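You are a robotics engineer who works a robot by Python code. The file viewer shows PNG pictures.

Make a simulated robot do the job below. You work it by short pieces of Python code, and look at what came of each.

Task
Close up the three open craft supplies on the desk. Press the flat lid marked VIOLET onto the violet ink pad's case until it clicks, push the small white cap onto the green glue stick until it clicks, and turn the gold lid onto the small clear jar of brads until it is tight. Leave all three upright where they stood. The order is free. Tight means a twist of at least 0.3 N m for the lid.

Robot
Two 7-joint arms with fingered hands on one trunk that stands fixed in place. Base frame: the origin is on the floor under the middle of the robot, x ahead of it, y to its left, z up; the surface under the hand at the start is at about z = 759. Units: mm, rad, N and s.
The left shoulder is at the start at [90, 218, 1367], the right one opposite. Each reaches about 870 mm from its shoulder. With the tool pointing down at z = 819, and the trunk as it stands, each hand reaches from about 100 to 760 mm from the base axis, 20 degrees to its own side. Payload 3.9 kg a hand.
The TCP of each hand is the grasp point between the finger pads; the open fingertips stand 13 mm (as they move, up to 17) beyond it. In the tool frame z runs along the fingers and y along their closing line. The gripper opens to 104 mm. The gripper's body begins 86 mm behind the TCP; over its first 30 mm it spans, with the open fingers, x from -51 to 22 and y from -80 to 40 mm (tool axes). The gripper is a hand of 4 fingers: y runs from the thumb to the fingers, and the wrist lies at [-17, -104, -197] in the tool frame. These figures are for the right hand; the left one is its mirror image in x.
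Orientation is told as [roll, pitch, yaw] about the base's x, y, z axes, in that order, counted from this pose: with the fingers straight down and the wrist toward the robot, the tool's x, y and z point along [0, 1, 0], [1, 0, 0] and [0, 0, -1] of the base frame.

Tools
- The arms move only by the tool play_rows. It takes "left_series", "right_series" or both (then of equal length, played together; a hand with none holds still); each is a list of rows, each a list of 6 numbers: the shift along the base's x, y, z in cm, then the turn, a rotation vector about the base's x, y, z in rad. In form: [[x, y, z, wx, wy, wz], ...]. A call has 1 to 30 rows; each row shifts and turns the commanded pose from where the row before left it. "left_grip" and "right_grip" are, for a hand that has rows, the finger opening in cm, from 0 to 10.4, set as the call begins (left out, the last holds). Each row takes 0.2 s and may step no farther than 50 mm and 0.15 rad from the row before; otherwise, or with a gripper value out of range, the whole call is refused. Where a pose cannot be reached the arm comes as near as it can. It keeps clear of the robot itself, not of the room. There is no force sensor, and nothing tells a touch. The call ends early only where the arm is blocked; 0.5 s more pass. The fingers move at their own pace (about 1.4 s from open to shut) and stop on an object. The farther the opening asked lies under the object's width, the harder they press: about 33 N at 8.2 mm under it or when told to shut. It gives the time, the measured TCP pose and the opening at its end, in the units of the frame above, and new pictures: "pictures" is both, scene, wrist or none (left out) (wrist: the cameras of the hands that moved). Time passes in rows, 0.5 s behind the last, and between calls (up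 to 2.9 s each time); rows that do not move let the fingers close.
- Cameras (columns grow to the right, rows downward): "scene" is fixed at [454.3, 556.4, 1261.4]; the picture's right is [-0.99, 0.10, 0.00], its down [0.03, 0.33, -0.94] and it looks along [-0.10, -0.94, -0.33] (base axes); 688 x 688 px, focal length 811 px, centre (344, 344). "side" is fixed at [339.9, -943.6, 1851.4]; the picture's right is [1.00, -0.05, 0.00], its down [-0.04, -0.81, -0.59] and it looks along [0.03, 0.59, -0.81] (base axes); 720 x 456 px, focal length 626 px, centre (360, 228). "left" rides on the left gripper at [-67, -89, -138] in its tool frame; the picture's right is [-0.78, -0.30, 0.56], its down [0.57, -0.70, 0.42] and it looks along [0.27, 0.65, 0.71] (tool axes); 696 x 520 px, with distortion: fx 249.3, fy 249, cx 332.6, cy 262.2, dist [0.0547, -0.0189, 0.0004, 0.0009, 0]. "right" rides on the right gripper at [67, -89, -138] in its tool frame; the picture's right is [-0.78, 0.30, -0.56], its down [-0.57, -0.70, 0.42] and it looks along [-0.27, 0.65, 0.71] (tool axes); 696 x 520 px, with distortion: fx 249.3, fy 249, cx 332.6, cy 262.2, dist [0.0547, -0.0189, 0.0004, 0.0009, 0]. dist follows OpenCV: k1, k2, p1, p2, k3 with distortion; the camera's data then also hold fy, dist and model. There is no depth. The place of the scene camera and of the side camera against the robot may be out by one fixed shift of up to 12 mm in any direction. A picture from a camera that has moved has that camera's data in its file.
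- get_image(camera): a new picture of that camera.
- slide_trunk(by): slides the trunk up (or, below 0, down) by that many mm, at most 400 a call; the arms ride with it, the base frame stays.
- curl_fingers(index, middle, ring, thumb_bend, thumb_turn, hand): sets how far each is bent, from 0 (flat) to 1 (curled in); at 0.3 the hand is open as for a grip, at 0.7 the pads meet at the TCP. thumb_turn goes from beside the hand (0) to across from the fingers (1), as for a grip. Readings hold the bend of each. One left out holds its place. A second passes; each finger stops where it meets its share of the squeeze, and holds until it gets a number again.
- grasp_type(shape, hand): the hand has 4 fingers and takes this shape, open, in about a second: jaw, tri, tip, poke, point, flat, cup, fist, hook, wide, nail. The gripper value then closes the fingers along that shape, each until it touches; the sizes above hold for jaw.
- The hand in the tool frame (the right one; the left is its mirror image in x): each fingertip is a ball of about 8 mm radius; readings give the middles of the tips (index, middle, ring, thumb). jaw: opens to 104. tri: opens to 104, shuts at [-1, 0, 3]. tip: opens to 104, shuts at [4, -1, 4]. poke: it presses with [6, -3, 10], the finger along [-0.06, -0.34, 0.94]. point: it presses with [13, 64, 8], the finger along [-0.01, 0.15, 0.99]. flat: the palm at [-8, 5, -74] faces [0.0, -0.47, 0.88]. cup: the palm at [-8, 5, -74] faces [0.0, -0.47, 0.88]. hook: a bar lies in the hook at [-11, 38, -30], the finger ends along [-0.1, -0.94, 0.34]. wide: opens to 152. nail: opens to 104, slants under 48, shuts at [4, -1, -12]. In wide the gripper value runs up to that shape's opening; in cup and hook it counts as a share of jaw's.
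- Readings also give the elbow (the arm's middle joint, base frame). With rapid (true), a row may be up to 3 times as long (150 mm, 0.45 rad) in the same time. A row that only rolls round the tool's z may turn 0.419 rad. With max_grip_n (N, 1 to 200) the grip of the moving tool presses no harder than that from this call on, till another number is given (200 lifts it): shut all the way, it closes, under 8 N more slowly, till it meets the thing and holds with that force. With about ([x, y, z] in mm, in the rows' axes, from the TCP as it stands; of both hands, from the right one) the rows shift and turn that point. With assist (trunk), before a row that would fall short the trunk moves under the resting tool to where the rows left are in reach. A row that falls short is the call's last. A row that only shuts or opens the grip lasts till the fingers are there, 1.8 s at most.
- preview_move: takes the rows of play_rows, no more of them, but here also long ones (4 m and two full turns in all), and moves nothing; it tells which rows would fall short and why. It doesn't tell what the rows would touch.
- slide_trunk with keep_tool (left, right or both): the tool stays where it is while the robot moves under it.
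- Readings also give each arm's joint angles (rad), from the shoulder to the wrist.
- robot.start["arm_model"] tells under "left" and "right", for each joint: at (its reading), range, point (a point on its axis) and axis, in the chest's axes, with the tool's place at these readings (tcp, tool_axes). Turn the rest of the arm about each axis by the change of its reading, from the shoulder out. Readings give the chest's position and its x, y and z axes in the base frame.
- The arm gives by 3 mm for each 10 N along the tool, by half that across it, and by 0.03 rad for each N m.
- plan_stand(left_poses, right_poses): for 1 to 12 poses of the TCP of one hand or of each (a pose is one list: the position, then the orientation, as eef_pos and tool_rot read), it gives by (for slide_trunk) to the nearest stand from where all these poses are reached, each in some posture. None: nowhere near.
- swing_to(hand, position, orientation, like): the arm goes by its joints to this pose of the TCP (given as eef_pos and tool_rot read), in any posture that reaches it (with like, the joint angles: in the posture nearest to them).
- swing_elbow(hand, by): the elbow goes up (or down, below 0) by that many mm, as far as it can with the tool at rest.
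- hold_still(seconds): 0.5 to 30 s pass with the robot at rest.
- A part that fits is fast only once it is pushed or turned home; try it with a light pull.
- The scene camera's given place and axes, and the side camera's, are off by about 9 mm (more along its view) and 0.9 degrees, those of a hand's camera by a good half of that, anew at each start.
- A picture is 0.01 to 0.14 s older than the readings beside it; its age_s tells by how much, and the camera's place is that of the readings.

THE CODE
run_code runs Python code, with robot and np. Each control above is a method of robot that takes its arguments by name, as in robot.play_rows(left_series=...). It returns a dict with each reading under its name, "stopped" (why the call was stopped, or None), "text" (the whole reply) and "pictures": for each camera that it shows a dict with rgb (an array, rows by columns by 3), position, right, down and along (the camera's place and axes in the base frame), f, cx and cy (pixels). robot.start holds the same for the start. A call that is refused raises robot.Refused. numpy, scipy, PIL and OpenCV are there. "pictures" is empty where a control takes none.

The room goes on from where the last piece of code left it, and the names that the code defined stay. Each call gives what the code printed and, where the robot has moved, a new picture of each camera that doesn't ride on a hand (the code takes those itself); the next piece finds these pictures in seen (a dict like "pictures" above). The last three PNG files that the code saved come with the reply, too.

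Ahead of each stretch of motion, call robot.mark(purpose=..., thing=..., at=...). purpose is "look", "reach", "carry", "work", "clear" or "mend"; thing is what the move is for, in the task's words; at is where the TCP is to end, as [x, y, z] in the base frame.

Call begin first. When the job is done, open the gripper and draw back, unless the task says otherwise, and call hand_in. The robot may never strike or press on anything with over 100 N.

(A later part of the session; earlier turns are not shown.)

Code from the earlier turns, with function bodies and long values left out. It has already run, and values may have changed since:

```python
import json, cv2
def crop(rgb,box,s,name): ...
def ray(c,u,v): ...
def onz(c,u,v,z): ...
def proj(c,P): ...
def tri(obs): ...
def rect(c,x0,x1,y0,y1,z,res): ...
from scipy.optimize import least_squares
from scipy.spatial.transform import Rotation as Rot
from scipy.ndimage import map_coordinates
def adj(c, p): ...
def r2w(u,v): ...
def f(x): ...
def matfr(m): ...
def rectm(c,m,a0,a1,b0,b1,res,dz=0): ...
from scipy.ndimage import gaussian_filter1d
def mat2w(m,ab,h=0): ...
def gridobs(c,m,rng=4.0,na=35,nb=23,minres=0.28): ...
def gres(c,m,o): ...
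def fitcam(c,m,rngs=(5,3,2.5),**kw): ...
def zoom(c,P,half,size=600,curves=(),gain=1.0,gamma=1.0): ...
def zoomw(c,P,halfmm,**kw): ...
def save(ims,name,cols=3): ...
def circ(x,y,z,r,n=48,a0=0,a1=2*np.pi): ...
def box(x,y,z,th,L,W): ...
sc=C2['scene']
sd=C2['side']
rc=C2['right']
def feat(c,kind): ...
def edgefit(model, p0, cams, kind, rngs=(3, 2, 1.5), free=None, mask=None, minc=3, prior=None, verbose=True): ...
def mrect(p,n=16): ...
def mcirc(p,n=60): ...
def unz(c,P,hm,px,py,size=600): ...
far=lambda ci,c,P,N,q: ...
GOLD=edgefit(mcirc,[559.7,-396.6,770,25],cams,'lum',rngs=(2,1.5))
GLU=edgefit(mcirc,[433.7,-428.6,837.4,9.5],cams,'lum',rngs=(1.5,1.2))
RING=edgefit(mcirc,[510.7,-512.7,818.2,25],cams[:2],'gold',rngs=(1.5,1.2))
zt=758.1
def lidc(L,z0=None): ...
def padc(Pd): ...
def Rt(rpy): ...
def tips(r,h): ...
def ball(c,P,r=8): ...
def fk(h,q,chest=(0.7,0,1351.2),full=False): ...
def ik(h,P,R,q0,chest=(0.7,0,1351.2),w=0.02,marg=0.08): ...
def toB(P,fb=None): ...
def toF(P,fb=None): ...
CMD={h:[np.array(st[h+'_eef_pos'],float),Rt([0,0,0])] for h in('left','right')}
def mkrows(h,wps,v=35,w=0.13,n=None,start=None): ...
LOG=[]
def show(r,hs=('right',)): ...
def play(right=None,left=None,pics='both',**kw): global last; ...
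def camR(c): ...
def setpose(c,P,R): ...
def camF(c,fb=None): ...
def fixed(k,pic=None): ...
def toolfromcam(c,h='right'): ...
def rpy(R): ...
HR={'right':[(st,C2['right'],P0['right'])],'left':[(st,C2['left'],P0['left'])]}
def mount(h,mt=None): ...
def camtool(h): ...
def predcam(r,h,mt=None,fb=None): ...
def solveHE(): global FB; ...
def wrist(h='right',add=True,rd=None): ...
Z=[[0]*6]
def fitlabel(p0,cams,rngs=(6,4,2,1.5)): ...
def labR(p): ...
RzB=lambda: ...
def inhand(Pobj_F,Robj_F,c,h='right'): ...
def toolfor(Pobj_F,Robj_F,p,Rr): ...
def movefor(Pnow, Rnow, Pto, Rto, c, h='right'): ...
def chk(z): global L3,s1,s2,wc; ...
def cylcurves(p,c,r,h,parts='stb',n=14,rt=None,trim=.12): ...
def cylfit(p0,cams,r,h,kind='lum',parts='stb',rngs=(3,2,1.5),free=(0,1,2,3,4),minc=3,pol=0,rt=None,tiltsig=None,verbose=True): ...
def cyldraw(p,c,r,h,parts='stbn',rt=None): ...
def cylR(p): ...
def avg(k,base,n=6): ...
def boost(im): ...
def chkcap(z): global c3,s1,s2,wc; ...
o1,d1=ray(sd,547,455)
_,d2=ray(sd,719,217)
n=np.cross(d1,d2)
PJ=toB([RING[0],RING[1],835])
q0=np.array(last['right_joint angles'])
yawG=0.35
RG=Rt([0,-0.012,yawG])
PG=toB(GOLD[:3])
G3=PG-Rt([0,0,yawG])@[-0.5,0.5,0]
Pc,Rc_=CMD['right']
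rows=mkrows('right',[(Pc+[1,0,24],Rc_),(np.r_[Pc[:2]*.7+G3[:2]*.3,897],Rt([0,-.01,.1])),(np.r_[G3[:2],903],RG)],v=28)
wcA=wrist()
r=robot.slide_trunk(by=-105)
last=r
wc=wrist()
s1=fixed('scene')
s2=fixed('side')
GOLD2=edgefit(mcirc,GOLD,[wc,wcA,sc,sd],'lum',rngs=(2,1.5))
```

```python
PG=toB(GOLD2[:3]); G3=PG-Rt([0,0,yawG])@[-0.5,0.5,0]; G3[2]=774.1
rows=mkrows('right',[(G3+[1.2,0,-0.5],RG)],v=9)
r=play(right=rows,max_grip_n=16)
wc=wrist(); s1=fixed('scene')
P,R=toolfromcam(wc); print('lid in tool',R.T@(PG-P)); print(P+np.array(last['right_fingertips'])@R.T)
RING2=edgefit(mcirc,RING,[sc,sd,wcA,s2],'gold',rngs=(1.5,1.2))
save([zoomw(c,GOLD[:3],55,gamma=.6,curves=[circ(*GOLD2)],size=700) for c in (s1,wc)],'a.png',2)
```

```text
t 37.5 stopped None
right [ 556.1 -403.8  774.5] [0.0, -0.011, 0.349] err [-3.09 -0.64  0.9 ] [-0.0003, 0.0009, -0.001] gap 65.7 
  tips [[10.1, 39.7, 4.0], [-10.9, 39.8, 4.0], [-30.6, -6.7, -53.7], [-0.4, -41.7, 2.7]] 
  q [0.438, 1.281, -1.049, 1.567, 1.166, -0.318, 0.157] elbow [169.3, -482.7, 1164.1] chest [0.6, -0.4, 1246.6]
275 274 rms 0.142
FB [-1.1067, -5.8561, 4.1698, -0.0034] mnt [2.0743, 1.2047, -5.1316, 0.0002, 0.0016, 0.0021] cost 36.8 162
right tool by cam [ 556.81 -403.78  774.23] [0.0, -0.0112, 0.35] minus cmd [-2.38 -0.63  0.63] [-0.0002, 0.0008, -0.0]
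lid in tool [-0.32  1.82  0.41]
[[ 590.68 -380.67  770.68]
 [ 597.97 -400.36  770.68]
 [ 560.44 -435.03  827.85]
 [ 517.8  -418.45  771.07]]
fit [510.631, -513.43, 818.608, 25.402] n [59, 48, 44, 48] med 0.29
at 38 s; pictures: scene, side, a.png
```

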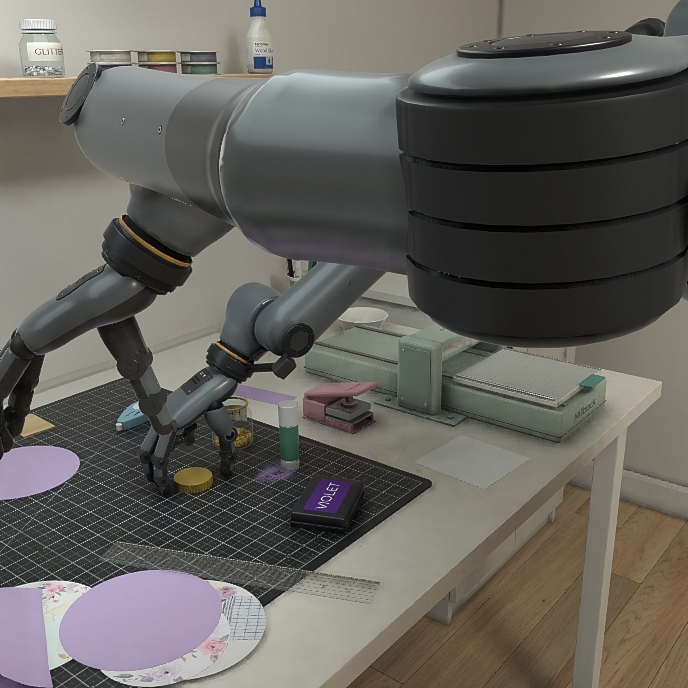

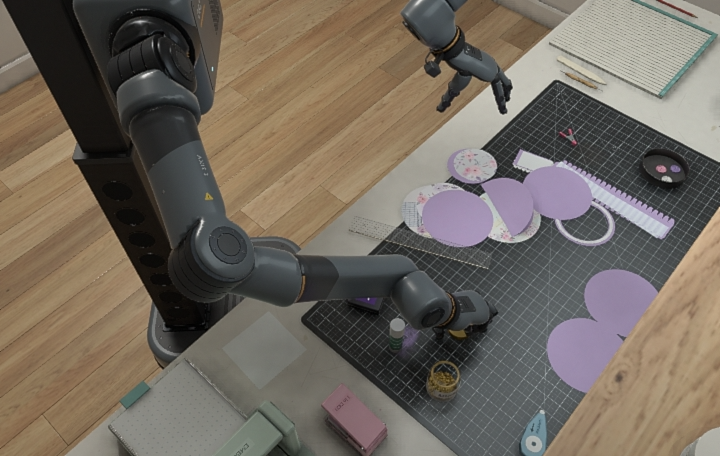

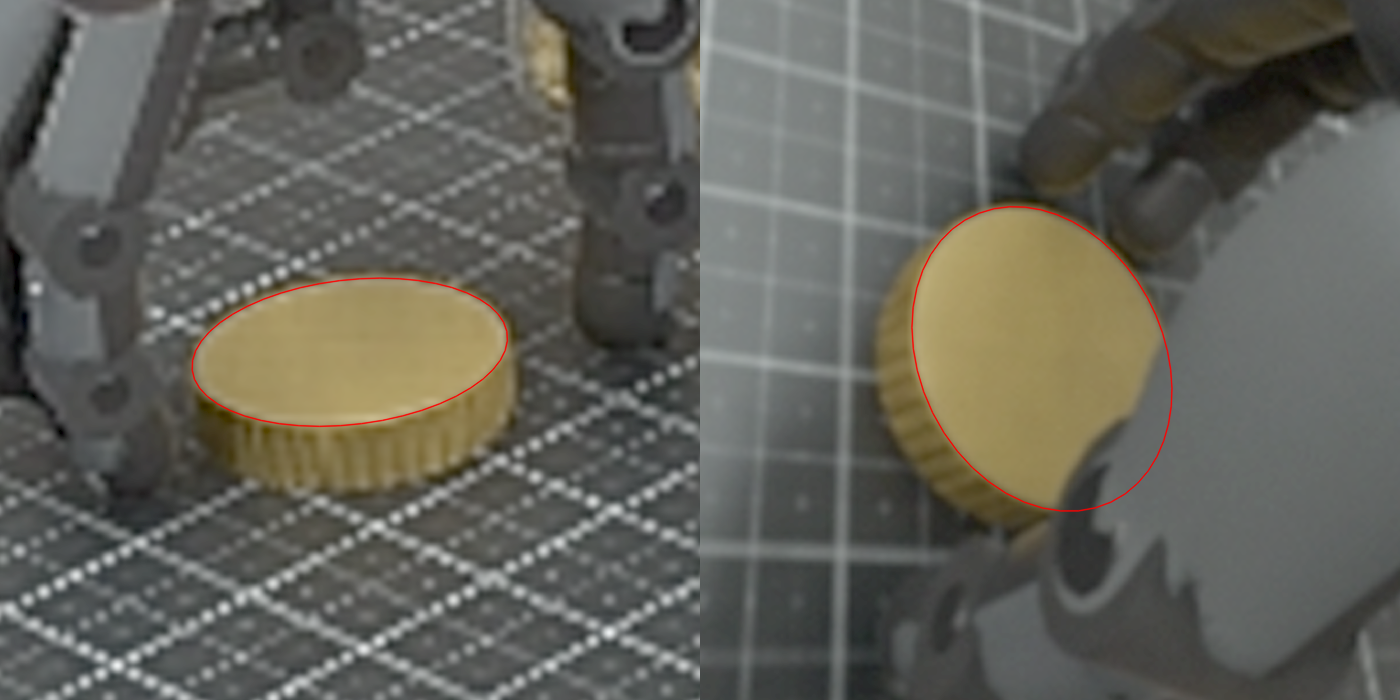

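```python
r=play(right=Z,right_grip=0,max_grip_n=18)
wc=wrist(add=False); s1=fixed('scene')
def fitgold(p0,cams,rngs=(4,2,1.5),free=(0,1,2,4,5)):
    return edgefit(lambda p:mcirc(p,90),np.r_[p0[:3],24.45,p0[4:6] if len(p0)>4 else [0,0]],cams,'lum',rngs=rngs,free=list(free),minc=4)
def gR(p): return Rot.from_rotvec([p[4],p[5],0]).as_matrix()
def gdraw(p): return np.vstack([mcirc(p)[0],mcirc(p)[0][:1]])
g1=fitgold(GOLD2,[s1,wc]); pG,RGh=inhand(g1[:3],gR(g1),wc); print(pG)
save([zoomw(c,GOLD[:3],55,gamma=.6,curves=[gdraw(g1)],size=700) for c in (s1,wc)],'a.png',2)
JF=np.array([510.65,-513.5]); Y0=np.radians(78)
RZ=lambda a:Rot.from_rotvec([0,0,a]).as_matrix()
Pn,Rn=movefor(g1[:3],np.eye(3),[*JF,848.0],RZ(Y0-yawG),wc); print(Pn,rpy(Rn))
Pc,Rc_=CMD['right']
rows=mkrows('right',[(Pc+[0,0,22],RZ(.02)@Rc_),(np.r_[Pc[:2]*.72+Pn[:2]*.28,Pn[2]+2],RZ(.4*(Y0-yawG))@Rc_),(np.r_[Pc[:2]*.06+Pn[:2]*.94,Pn[2]+8],RZ(.95*(Y0-yawG))@Rc_),(Pn,Rn)],v=24)
print(np.cumsum(rows,0)*[10,10,10,1,1,1])
pv=robot.preview_move(right_series=np.vstack([rows,[[0,0,-1.5,0,0,0]],[[0,0,0,0,0,-.25]]*16]).tolist()); print(pv['text'])
```

```text
t 38.2 stopped None
right [ 555.6 -404.   774.7] [-0.002, -0.008, 0.349] err [-3.59 -0.84  1.1 ] [-0.0032, 0.0031, -0.001] gap 54.1 
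  tips [[10.4, 34.6, 3.4], [-10.9, 33.4, 3.5], [-30.6, -6.7, -53.7], [-0.3, -36.8, 2.4]] 
  q [0.438, 1.281, -1.049, 1.569, 1.168, -0.321, 0.157] elbow [171.1, -483.6, 1161.6] chest [0.4, -0.3, 1246.6]
276 276 rms 0.142
right tool by cam [ 556.33 -404.08  774.44] [-0.0004, -0.0085, 0.3497] minus cmd [-2.86 -0.93  0.84] [-0.0016, 0.0031, -0.0003]
fit [559.92, -396.911, 769.724, 24.45, -0.008, -0.001] n [89, 64] med 0.11
[-0.2   2.32  0.56]
[ 511.1  -521.21  851.88] [ 0.   -0.01  1.36]
[[   0.      0.      7.96    0.      0.      0.  ]
 [   0.      0.     18.91    0.      0.      0.02]
 [  -0.78   -1.91   34.16    0.      0.      0.05]
 [  -4.11  -10.08   54.65    0.      0.      0.16]
 [  -9.27  -22.77   73.35    0.      0.      0.3 ]
 [ -14.86  -36.47   80.93    0.      0.      0.44]
 [ -22.13  -54.32   83.21    0.      0.      0.58]
 [ -30.42  -74.68   84.83    0.      0.      0.72]
 [ -37.91  -93.07   85.81    0.      0.      0.84]
 [ -43.36 -106.45   86.23    0.      0.      0.93]
 [ -46.45 -114.03   84.53    0.      0.      0.98]
 [ -48.09 -118.05   78.28    0.      0.      1.01]]
every row is in reach
right fingertips at the last pose, as now bent (base frame): [[484.0, -547.0, 834.0], [474.0, -528.0, 834.0], [501.0, -492.0, 891.0], [541.0, -504.0, 834.0]]
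at 38 s; pictures: scene, side, a.png
```

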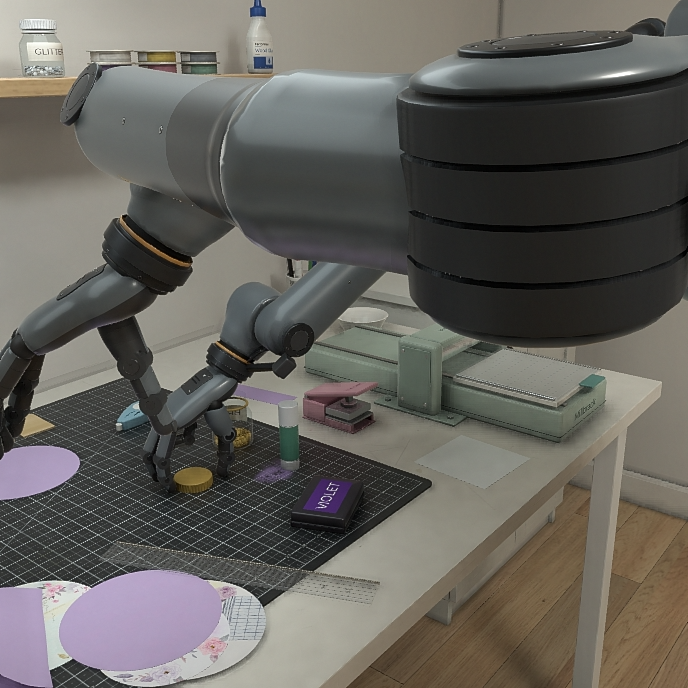

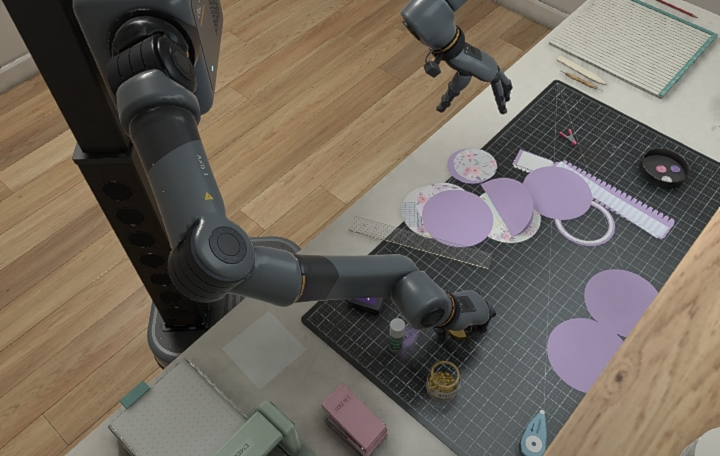

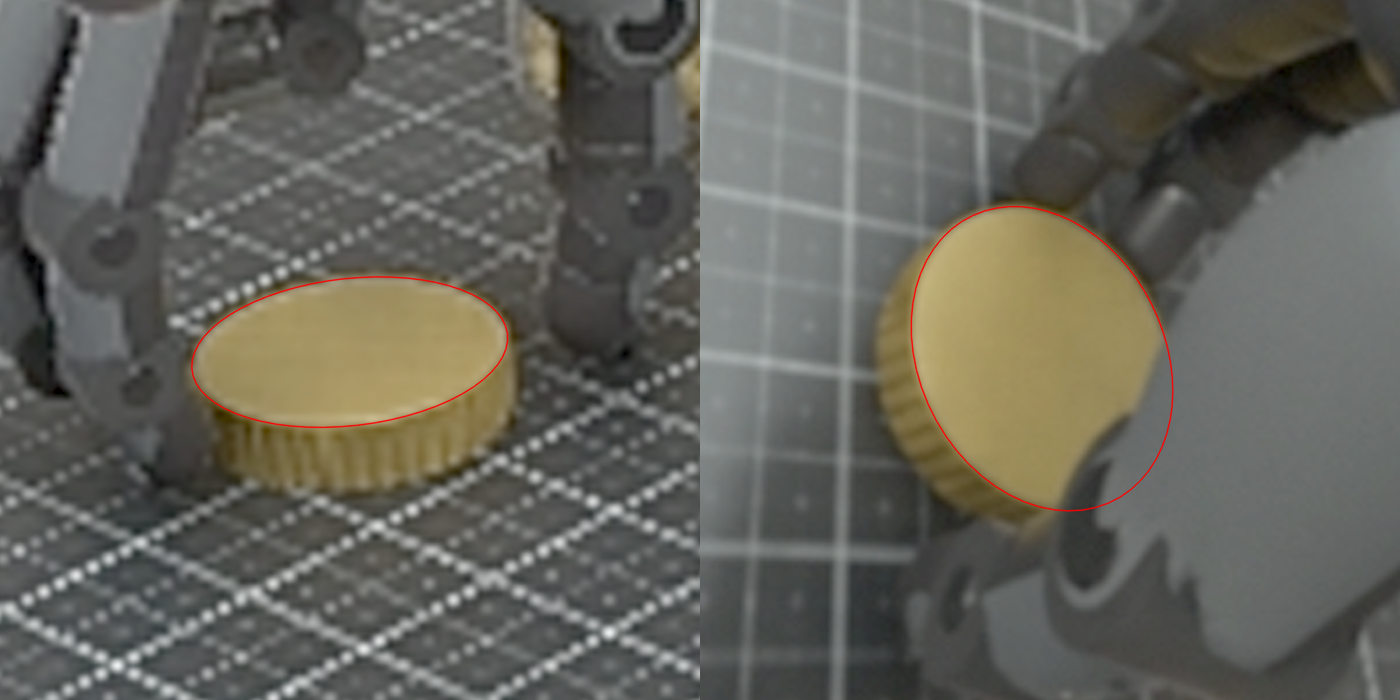

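```python
wc=wrist(add=False); s1=avg('scene',s1)
T=toF(tips(last,'right'))
save([zoomw(s1,T[3],25,gamma=.55,size=700,curves=[ball(s1,T[3],7.7),circ(T[3][0],T[3][1],zt,8)]),zoomw(s1,T[0],25,gamma=.55,size=700,curves=[ball(s1,T[0],7.4),circ(T[0][0],T[0][1],zt,8)])],'a.png',2)
print(last['text'])
```

```text
278 278 rms 0.145
right tool by cam [ 556.33 -404.07  774.43] [-0.0005, -0.0085, 0.3497] minus cmd [-2.86 -0.92  0.83] [-0.0017, 0.0031, -0.0003]
time: 38.2
left_eef_pos: [603.8, -50.5, 1005.5]
left_tool_rot: [0.0, 0.0, -0.001]
left_finger_gap: 103.8
left_shape: jaw
left_bend: [0.3, 0.3, 0.3, 0.3, 0.98]
left_fingertips: [[-12.0, 59.2, 3.0], [10.8, 60.0, 3.9], [34.7, 60.6, -0.4], [0.2, -60.3, 0.9]]
left_joint angles: [1.354, 0.579, -1.18, 1.459, -2.285, 1.332, -1.953]
left_elbow: [373.1, 284.6, 1230.7]
right_eef_pos: [555.6, -404.0, 774.7]
right_tool_rot: [-0.002, -0.008, 0.349]
right_finger_gap: 54.1
right_shape: tri
right_bend: [0.49, 0.51, 0.95, 0.48, 1.0]
right_fingertips: [[10.4, 34.6, 3.4], [-10.9, 33.4, 3.5], [-30.6, -6.7, -53.7], [-0.3, -36.8, 2.4]]
right_joint angles: [0.438, 1.281, -1.049, 1.569, 1.168, -0.321, 0.157]
right_elbow: [171.1, -483.6, 1161.6]
right joints allow a turn about the tool's z of: [0.0, 0.0]
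trunk travel left (down, up): [-700.0, 240.0]
chest position: [0.4, -0.3, 1246.6]
chest axes: [[1.0, -0.0001, 0.0002], [0.0001, 1.0, 0.0], [-0.0002, 0.0, 1.0]]
at 38 s; pictures: a.png
```

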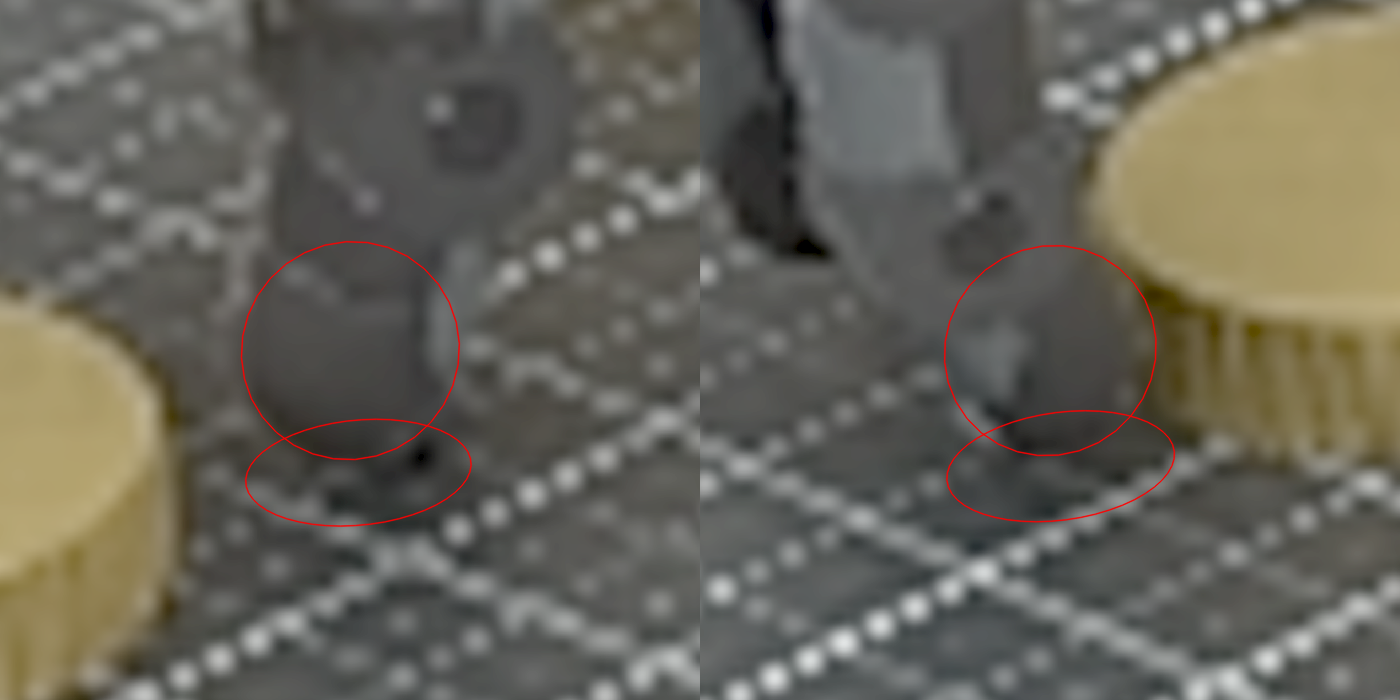

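```python
ex=CMD['right'][1][:,0]
r=play(right=[[0.05,0.02,.09,*(0.008*ex)],[0]*6,[0]*6],right_grip=0)
wc=wrist(add=False); s1=fixed('scene')
g1=fitgold(GOLD2,[s1,wc]); pG,RGh=inhand(g1[:3],gR(g1),wc); print(pG)
save([zoomw(c,GOLD[:3],55,gamma=.6,curves=[gdraw(g1)],size=700) for c in (s1,wc)],'a.png',2)
```

```text
t 39.3 stopped None
right [ 557.9 -403.5  774.4] [0.0, -0.008, 0.349] err [-1.79 -0.54 -0.1 ] [0.0014, -0.0038, -0.001] gap 40.1 
  tips [[8.7, 26.1, 4.3], [-10.5, 25.1, 4.4], [-29.8, -6.7, -58.0], [-0.8, -31.7, 2.8]] 
  q [0.442, 1.279, -1.049, 1.567, 1.164, -0.325, 0.159] elbow [168.3, -486.0, 1162.2] chest [0.8, -0.5, 1246.5]
273 273 rms 0.146
right tool by cam [ 557.46 -403.14  774.42] [-0.0001, -0.0072, 0.3499] minus cmd [-2.23 -0.19 -0.08] [0.001, -0.003, -0.0001]
fit [556.866, -397.081, 770.259, 24.45, 0.004, -0.001] n [84, 59] med 0.17
[ 0.2  -1.98 -0.03]
at 39 s; pictures: scene, side, a.png
```

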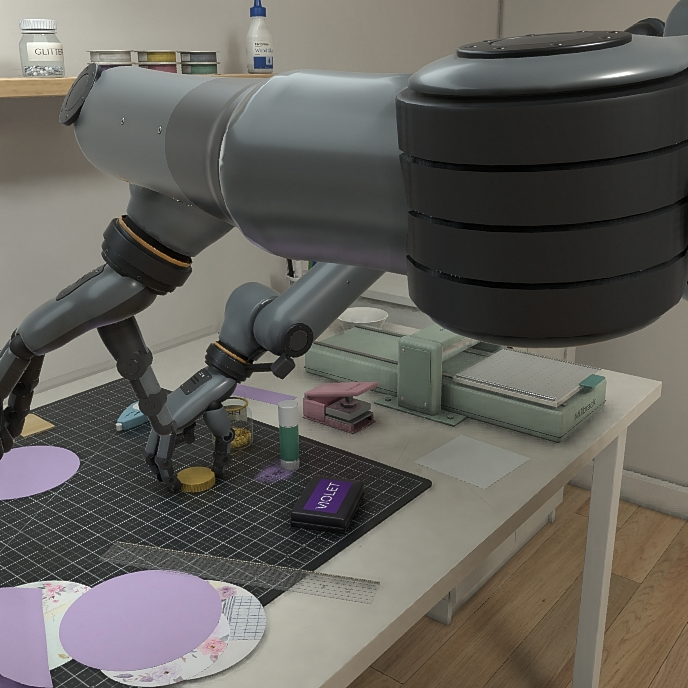

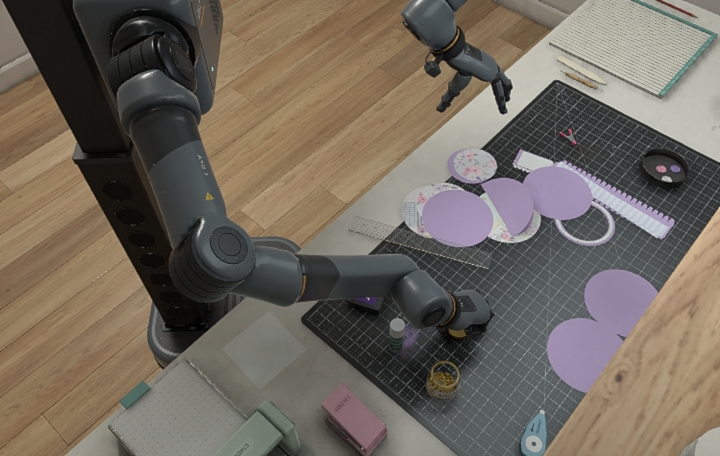

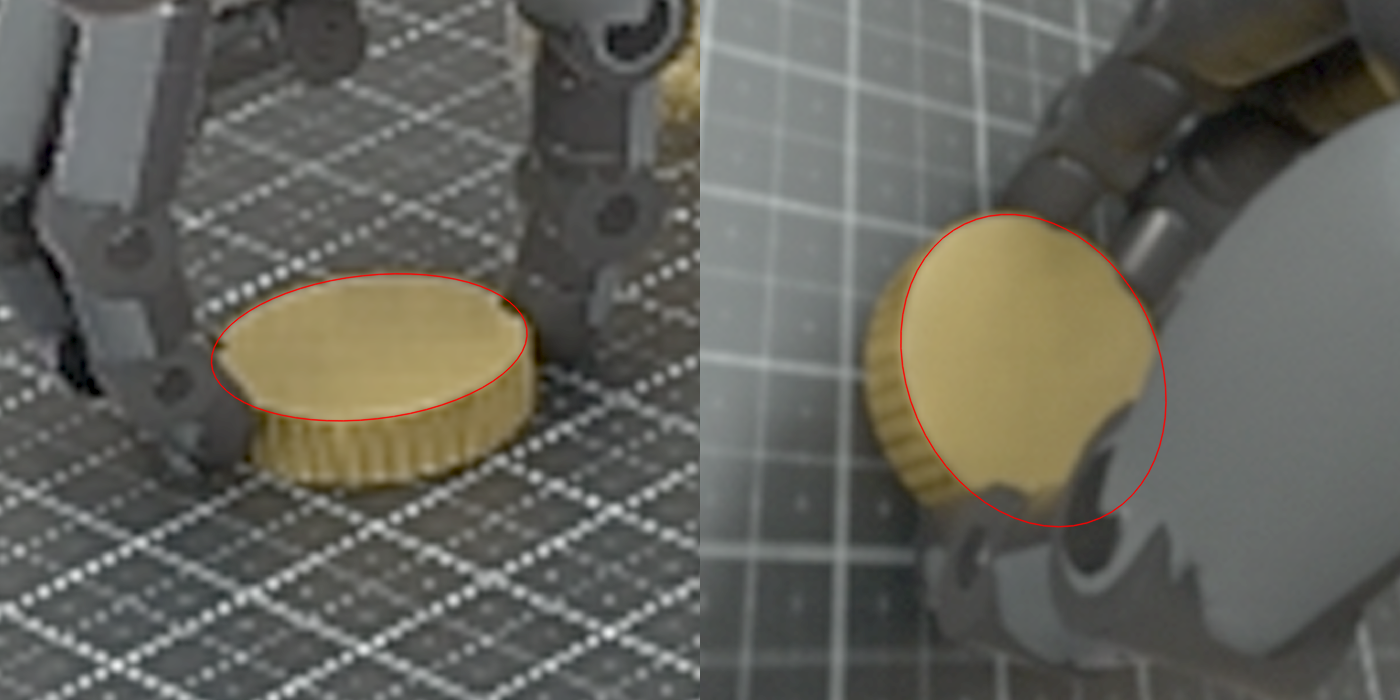

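```python
Pn,Rn=movefor(g1[:3],np.eye(3),[*JF,848.0],RZ(Y0-yawG),wc); Pn=Pn+[-1,0,0]; print(Pn,rpy(Rn))
Pc,Rc_=CMD['right']
robot.mark(purpose='carry',thing='gold lid',at=Pn.round(1).tolist())
rows=mkrows('right',[(Pc+[0,0,22],RZ(.02)@Rc_),(np.r_[Pc[:2]*.72+Pn[:2]*.28,Pn[2]+2],RZ(.4*(Y0-yawG))@Rc_),(np.r_[Pc[:2]*.06+Pn[:2]*.94,Pn[2]+8],RZ(.95*(Y0-yawG))@Rc_),(Pn,Rn)],v=24)
r=play(right=rows,max_grip_n=25)
wc=wrist(); s1=fixed('scene'); s2=fixed('side')
g2=fitgold([*JF,848],[s1,wc],rngs=(6,3,1.5)); pG,RGh=inhand(g2[:3],gR(g2),wc); print(pG)
save([zoomw(c,[*JF,820],65,gamma=.7,curves=[gdraw(g2),circ(*RING2)]*k) for k in(0,1) for c in (s1,s2,wc)],'a.png')
```

```text
[ 510.76 -517.81  852.24] [ 0.   -0.    1.36]
t 42.2 stopped None
right [ 507.2 -518.7  852.1] [-0.001, -0.002, 1.361] err [-3.56 -0.89 -0.14] [-0.0022, -0.0006, -0.0004] gap 34.6 
  tips [[9.4, 25.3, 3.9], [-10.8, 24.1, 4.8], [-29.9, -3.9, -65.3], [0.2, -30.8, 2.9]] 
  q [0.604, 1.201, -0.71, 0.92, 2.087, -1.398, -1.751] elbow [210.3, -471.9, 1171.8] chest [0.8, -0.5, 1246.6]
262 262 rms 0.112
FB [-1.1651, -5.7615, 4.1683, -0.0035] mnt [1.9969, 1.1972, -5.2233, 0.0003, 0.0016, 0.0021] cost 38.7 174
right tool by cam [ 507.16 -518.52  852.17] [-0.0002, -0.0032, 1.3642] minus cmd [-3.61 -0.7  -0.08] [-0.0008, -0.0, 0.0028]
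fit [507.467, -514.954, 848.473, 24.45, -0.033, 0.057] n [50, 46] med 0.4
[ 0.91 -3.   -0.49]
at 42 s; pictures: scene, side, a.png
```

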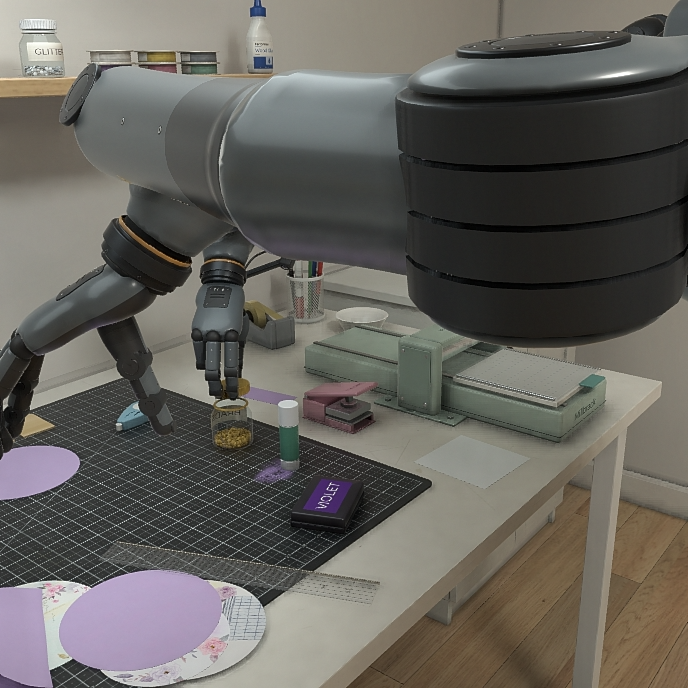

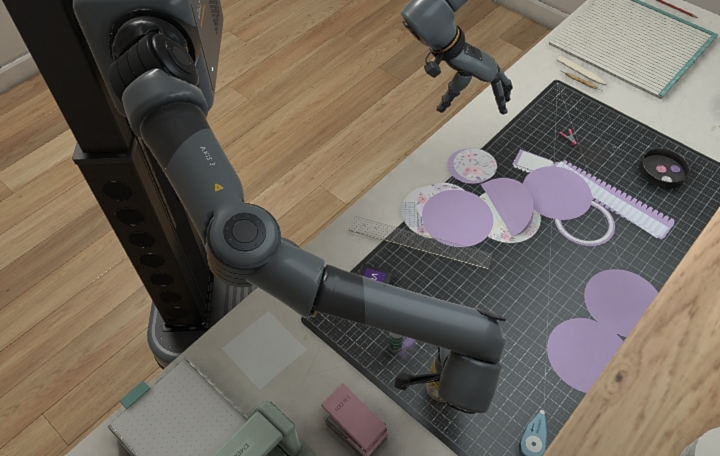

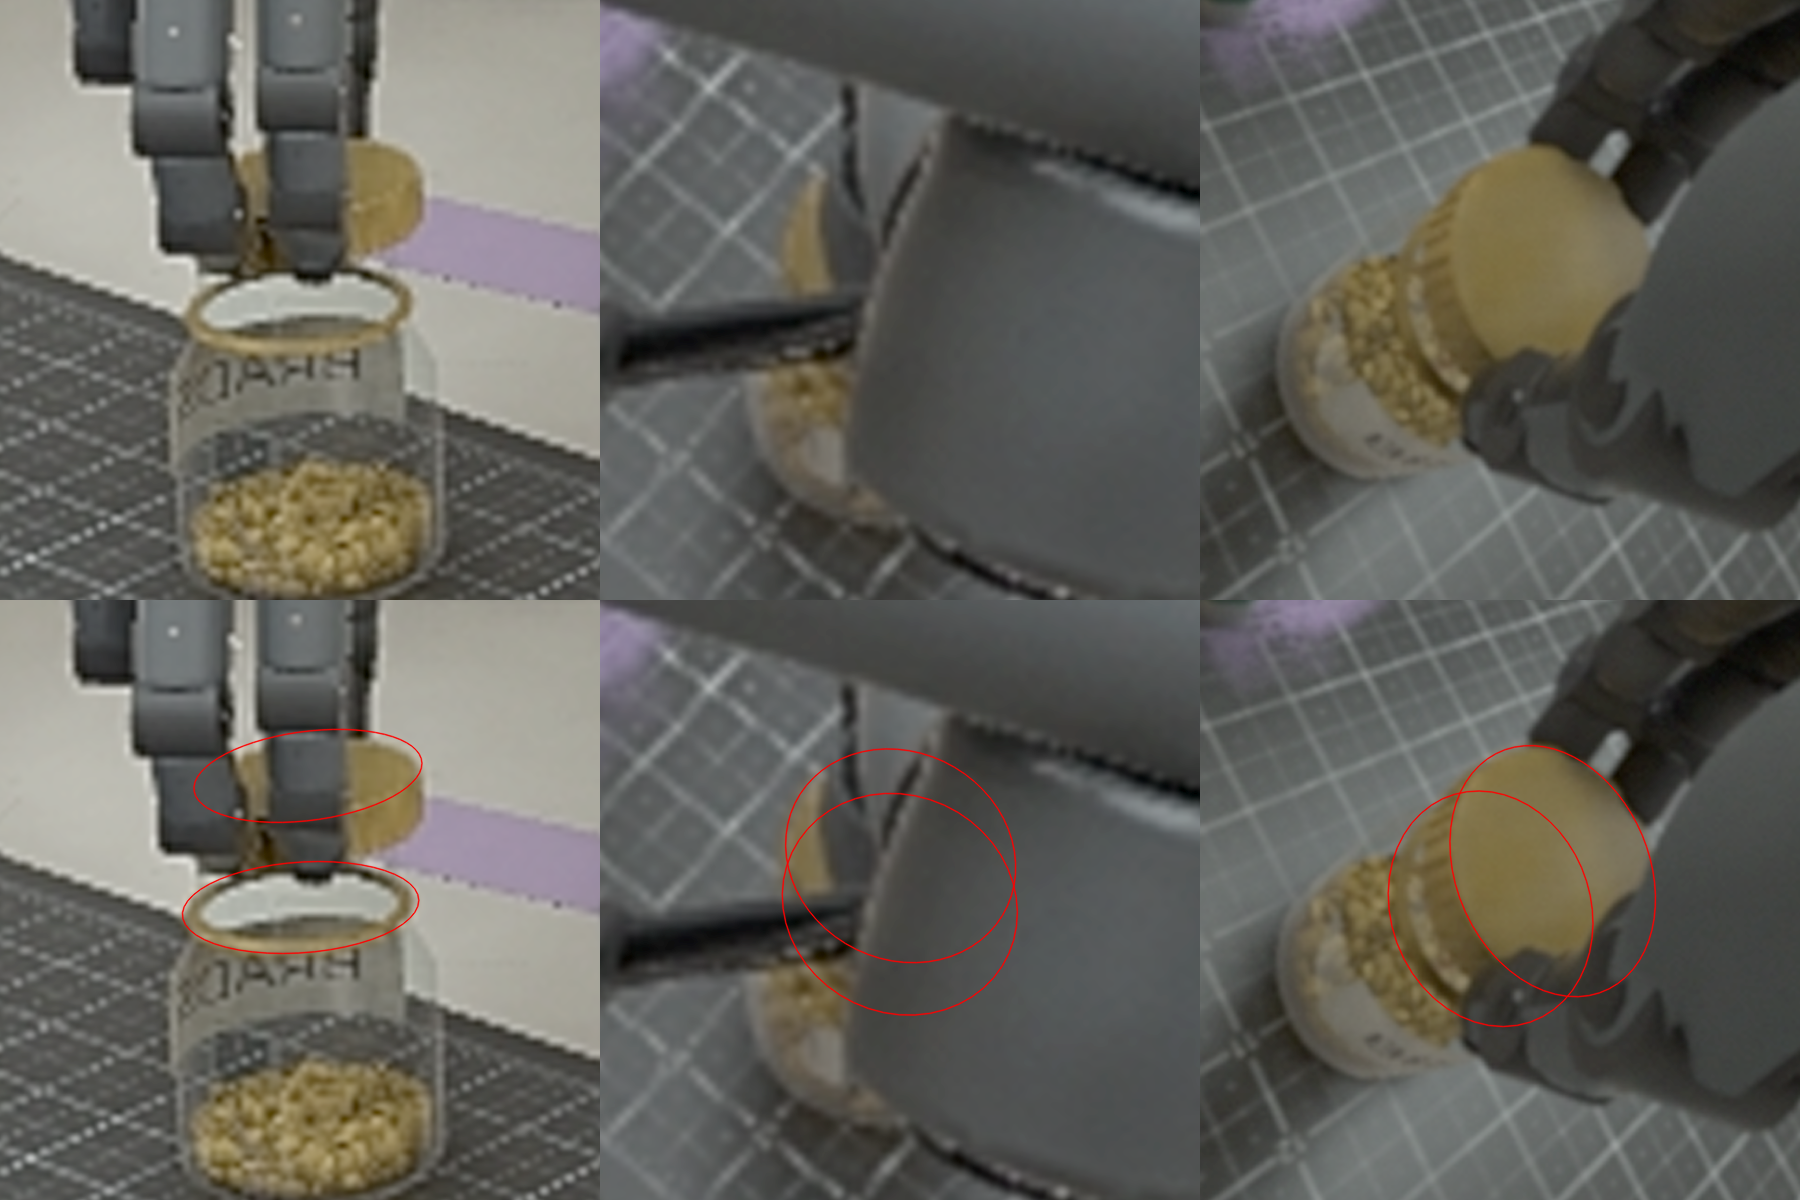

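```python
def predlid(c,p,Rr):
    P,R=toolfromcam(c); Pf=toF(P+R@p); a=(RzB().T@R@Rr)[:,2]
    return np.r_[Pf,-a[1],a[0]]
pG0=np.array([0.2,-1.98,-0.03]); RG0=inhand(g1[:3],np.eye(3),HR['right'][-2][1])[1]
pp=predlid(wc,pG0,RG0); print(pp)
wcv=avg('right',wc); s1=avg('scene',s1)
cg=cylfit(pp,[s1,wcv],25.3,11.0,rt=24.8,parts=['stb','stb'],kind='gold',pol=1,minc=4,rngs=(3,2,1.5))
print(inhand(cg[:3],cylR(cg),wc)[0])
save([zoomw(c,[*JF,842],38,gamma=.8,size=600,curves=cyldraw(k,c,25.3,11,rt=24.8) if k is not None else []) for c in (s1,wcv) for k in(None,pp,cg)],'a.png')
```

```text
[ 508.37 -514.1   848.02   -0.01    0.  ]
cyl [509.415, -514.77, 847.3, 0.007, 0.089] n [41, 38] med 0.16
[-0.96 -2.43  0.69]
at 42 s; pictures: a.png
```

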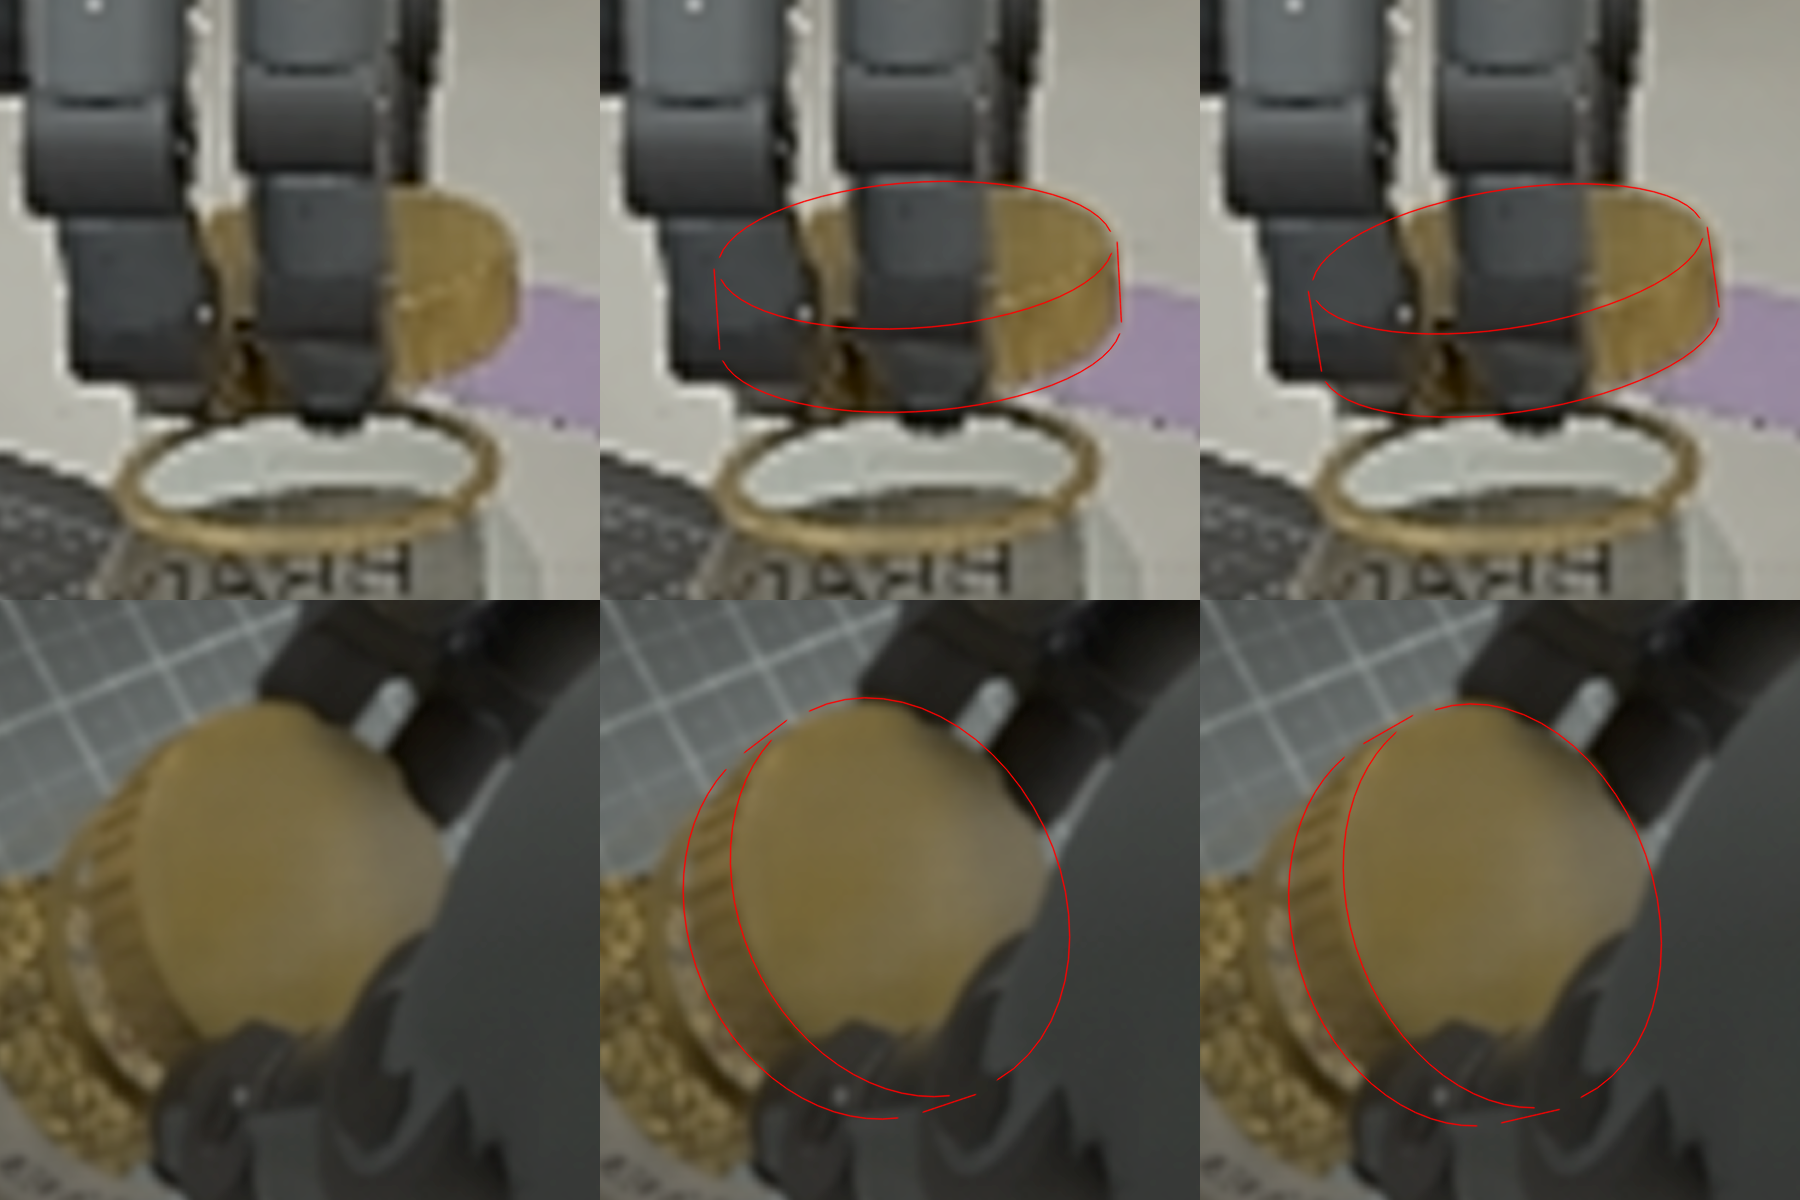

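```python
rP=[x for x in LOG if abs(x['time']-39.3)<.05][0]
imP=rP['pictures']['right']['rgb']; 
cP=dict(wcv); cP['rgb']=imP
cur=[circ(pp[0],pp[1],pp[2],24.45)]
def enh(im):
    g=cv2.cvtColor(im,cv2.COLOR_RGB2GRAY); g=cv2.createCLAHE(4,(4,4)).apply(g); return np.dstack([g]*3)
def dr(im,c,P,hm,curves,size):
    z=dict(c); z['rgb']=np.zeros_like(c['rgb']); m=zoomw(z,P,hm,size=size,curves=curves)[...,:1]/255.
    return (im*(1-m)+m*np.array([255,0,0])).astype(np.uint8)
Pz=[*JF,842]
ims=[enh(zoomw(c,Pz,36,size=700)) for c in (cP,wcv)]
cur=[circ(pp[0],pp[1],pp[2],24.45),circ(pp[0],pp[1],pp[2]-11.3,25.3)]
save(ims+[dr(i,wcv,Pz,36,cur,700) for i in ims],'a.png',2)
```

```text
at 42 s; pictures: a.png
```

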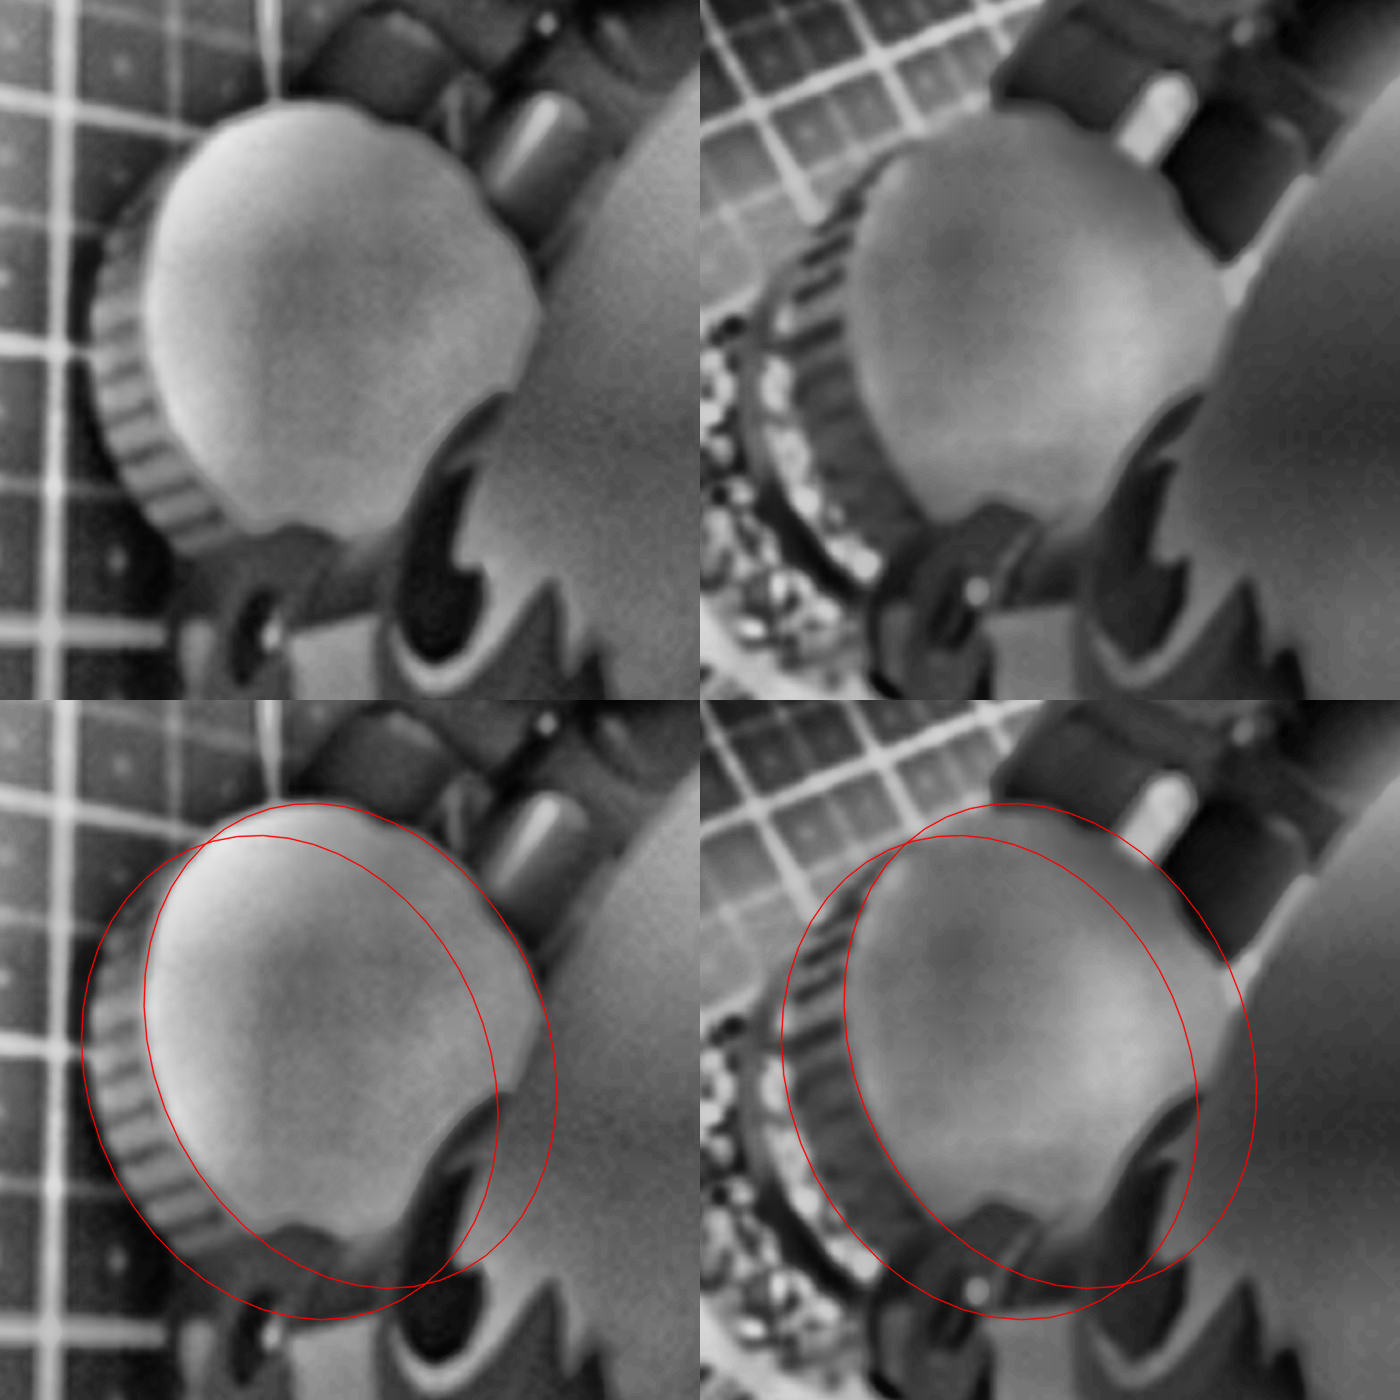

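```python
def lidfit(p0,cams,parts=None,rngs=(3,2,1.5),free=(0,1,2,3,4),r=24.9,h=11.3,rt=24.45,minc=2.5,draw=None):
    p=np.array(p0,float); free=list(free); parts=parts or ['tnb']*len(cams)
    def mdl(p,c,pt):
        o=cylcurves(p,c,r,h,pt,rt=rt,n=25); return [np.vstack([x[i] for x in o]) for i in range(3)]
    for rng in rngs:
        O=[]
        for c,pt in zip(cams,parts):
            P,N,T=mdl(p,c,pt); F=feat(c,'lum'); Gd=feat(c,'gold')/np.maximum(F,20)
            q=proj(c,P); t=proj(c,P+T*.5)-q; t/=np.linalg.norm(t,axis=1)[:,None]
            n=np.stack([-t[:,1],t[:,0]],1); n*=np.sign(((proj(c,P+N*.5)-q)*n).sum(1))[:,None]
            ts=np.arange(-rng-1,rng+1.01,.2); uv=q[:,None]+ts[None,:,None]*n[:,None]
            I=map_coordinates(F,[uv[...,1],uv[...,0]],order=3,mode='nearest')
            D=abs(gaussian_filter1d(I,2.5,axis=1,order=1,mode='nearest')*5)
            k=5+np.argmax(D[:,5:-5],1); ii=np.arange(len(k)); a,b,cc=D[ii,k-1],D[ii,k],D[ii,k+1]
            ok=(b>minc)&(b>=a)&(b>=cc); d=ts[k]+.1*(a-cc)/np.minimum(a-2*b+cc,-1e-6)
            u=q+d[:,None]*n; ui=u-2*n
            ok&=map_coordinates(Gd,[ui[:,1],ui[:,0]],order=1)>0.25
            O.append((c,pt,ok,u[ok],n[ok]))
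        def f(x):
            pp=p.copy(); pp[free]=x
            return np.concatenate([((proj(c,mdl(pp,c,pt)[0][ok])-u)*n).sum(1) for c,pt,ok,u,n in O if ok.any()])
        s=least_squares(f,p[free],loss='cauchy',f_scale=.3,x_scale='jac'); p[free]=s.x
    print('lid',np.round(p,3).tolist(),'n',[int(o[2].sum()) for o in O],'med',np.median(abs(s.fun)).round(2))
    if draw:
        save([zoomw(c,p[:3]-[0,0,6],36,gamma=.8,size=600,curves=cyldraw(p,c,r,h,rt=rt)+[onz(c,*x,p[2])[None] for x in u]) for c,pt,ok,u,n in O],draw,len(O))
    return p
lidfit(np.r_[GOLD2[:3],0,0],[sc,sd,rc])
cg=lidfit(pp,[s1,wcv],['tb','tn']); cg=lidfit(pp,[s1,wcv],['tb','tnb'],draw='a.png'); print(inhand(cg[:3],cylR(cg),wc)[0])
```

```text
lid [559.892, -397.039, 769.691, -0.005, -0.008] n [142, 131, 109] med 0.13
lid [508.455, -514.317, 847.221, -0.008, 0.049] n [52, 61] med 0.24
lid [508.606, -514.393, 847.402, -0.014, 0.033] n [51, 91] med 0.34
[-0.09 -2.22  0.59]
at 42 s; pictures: a.png
```

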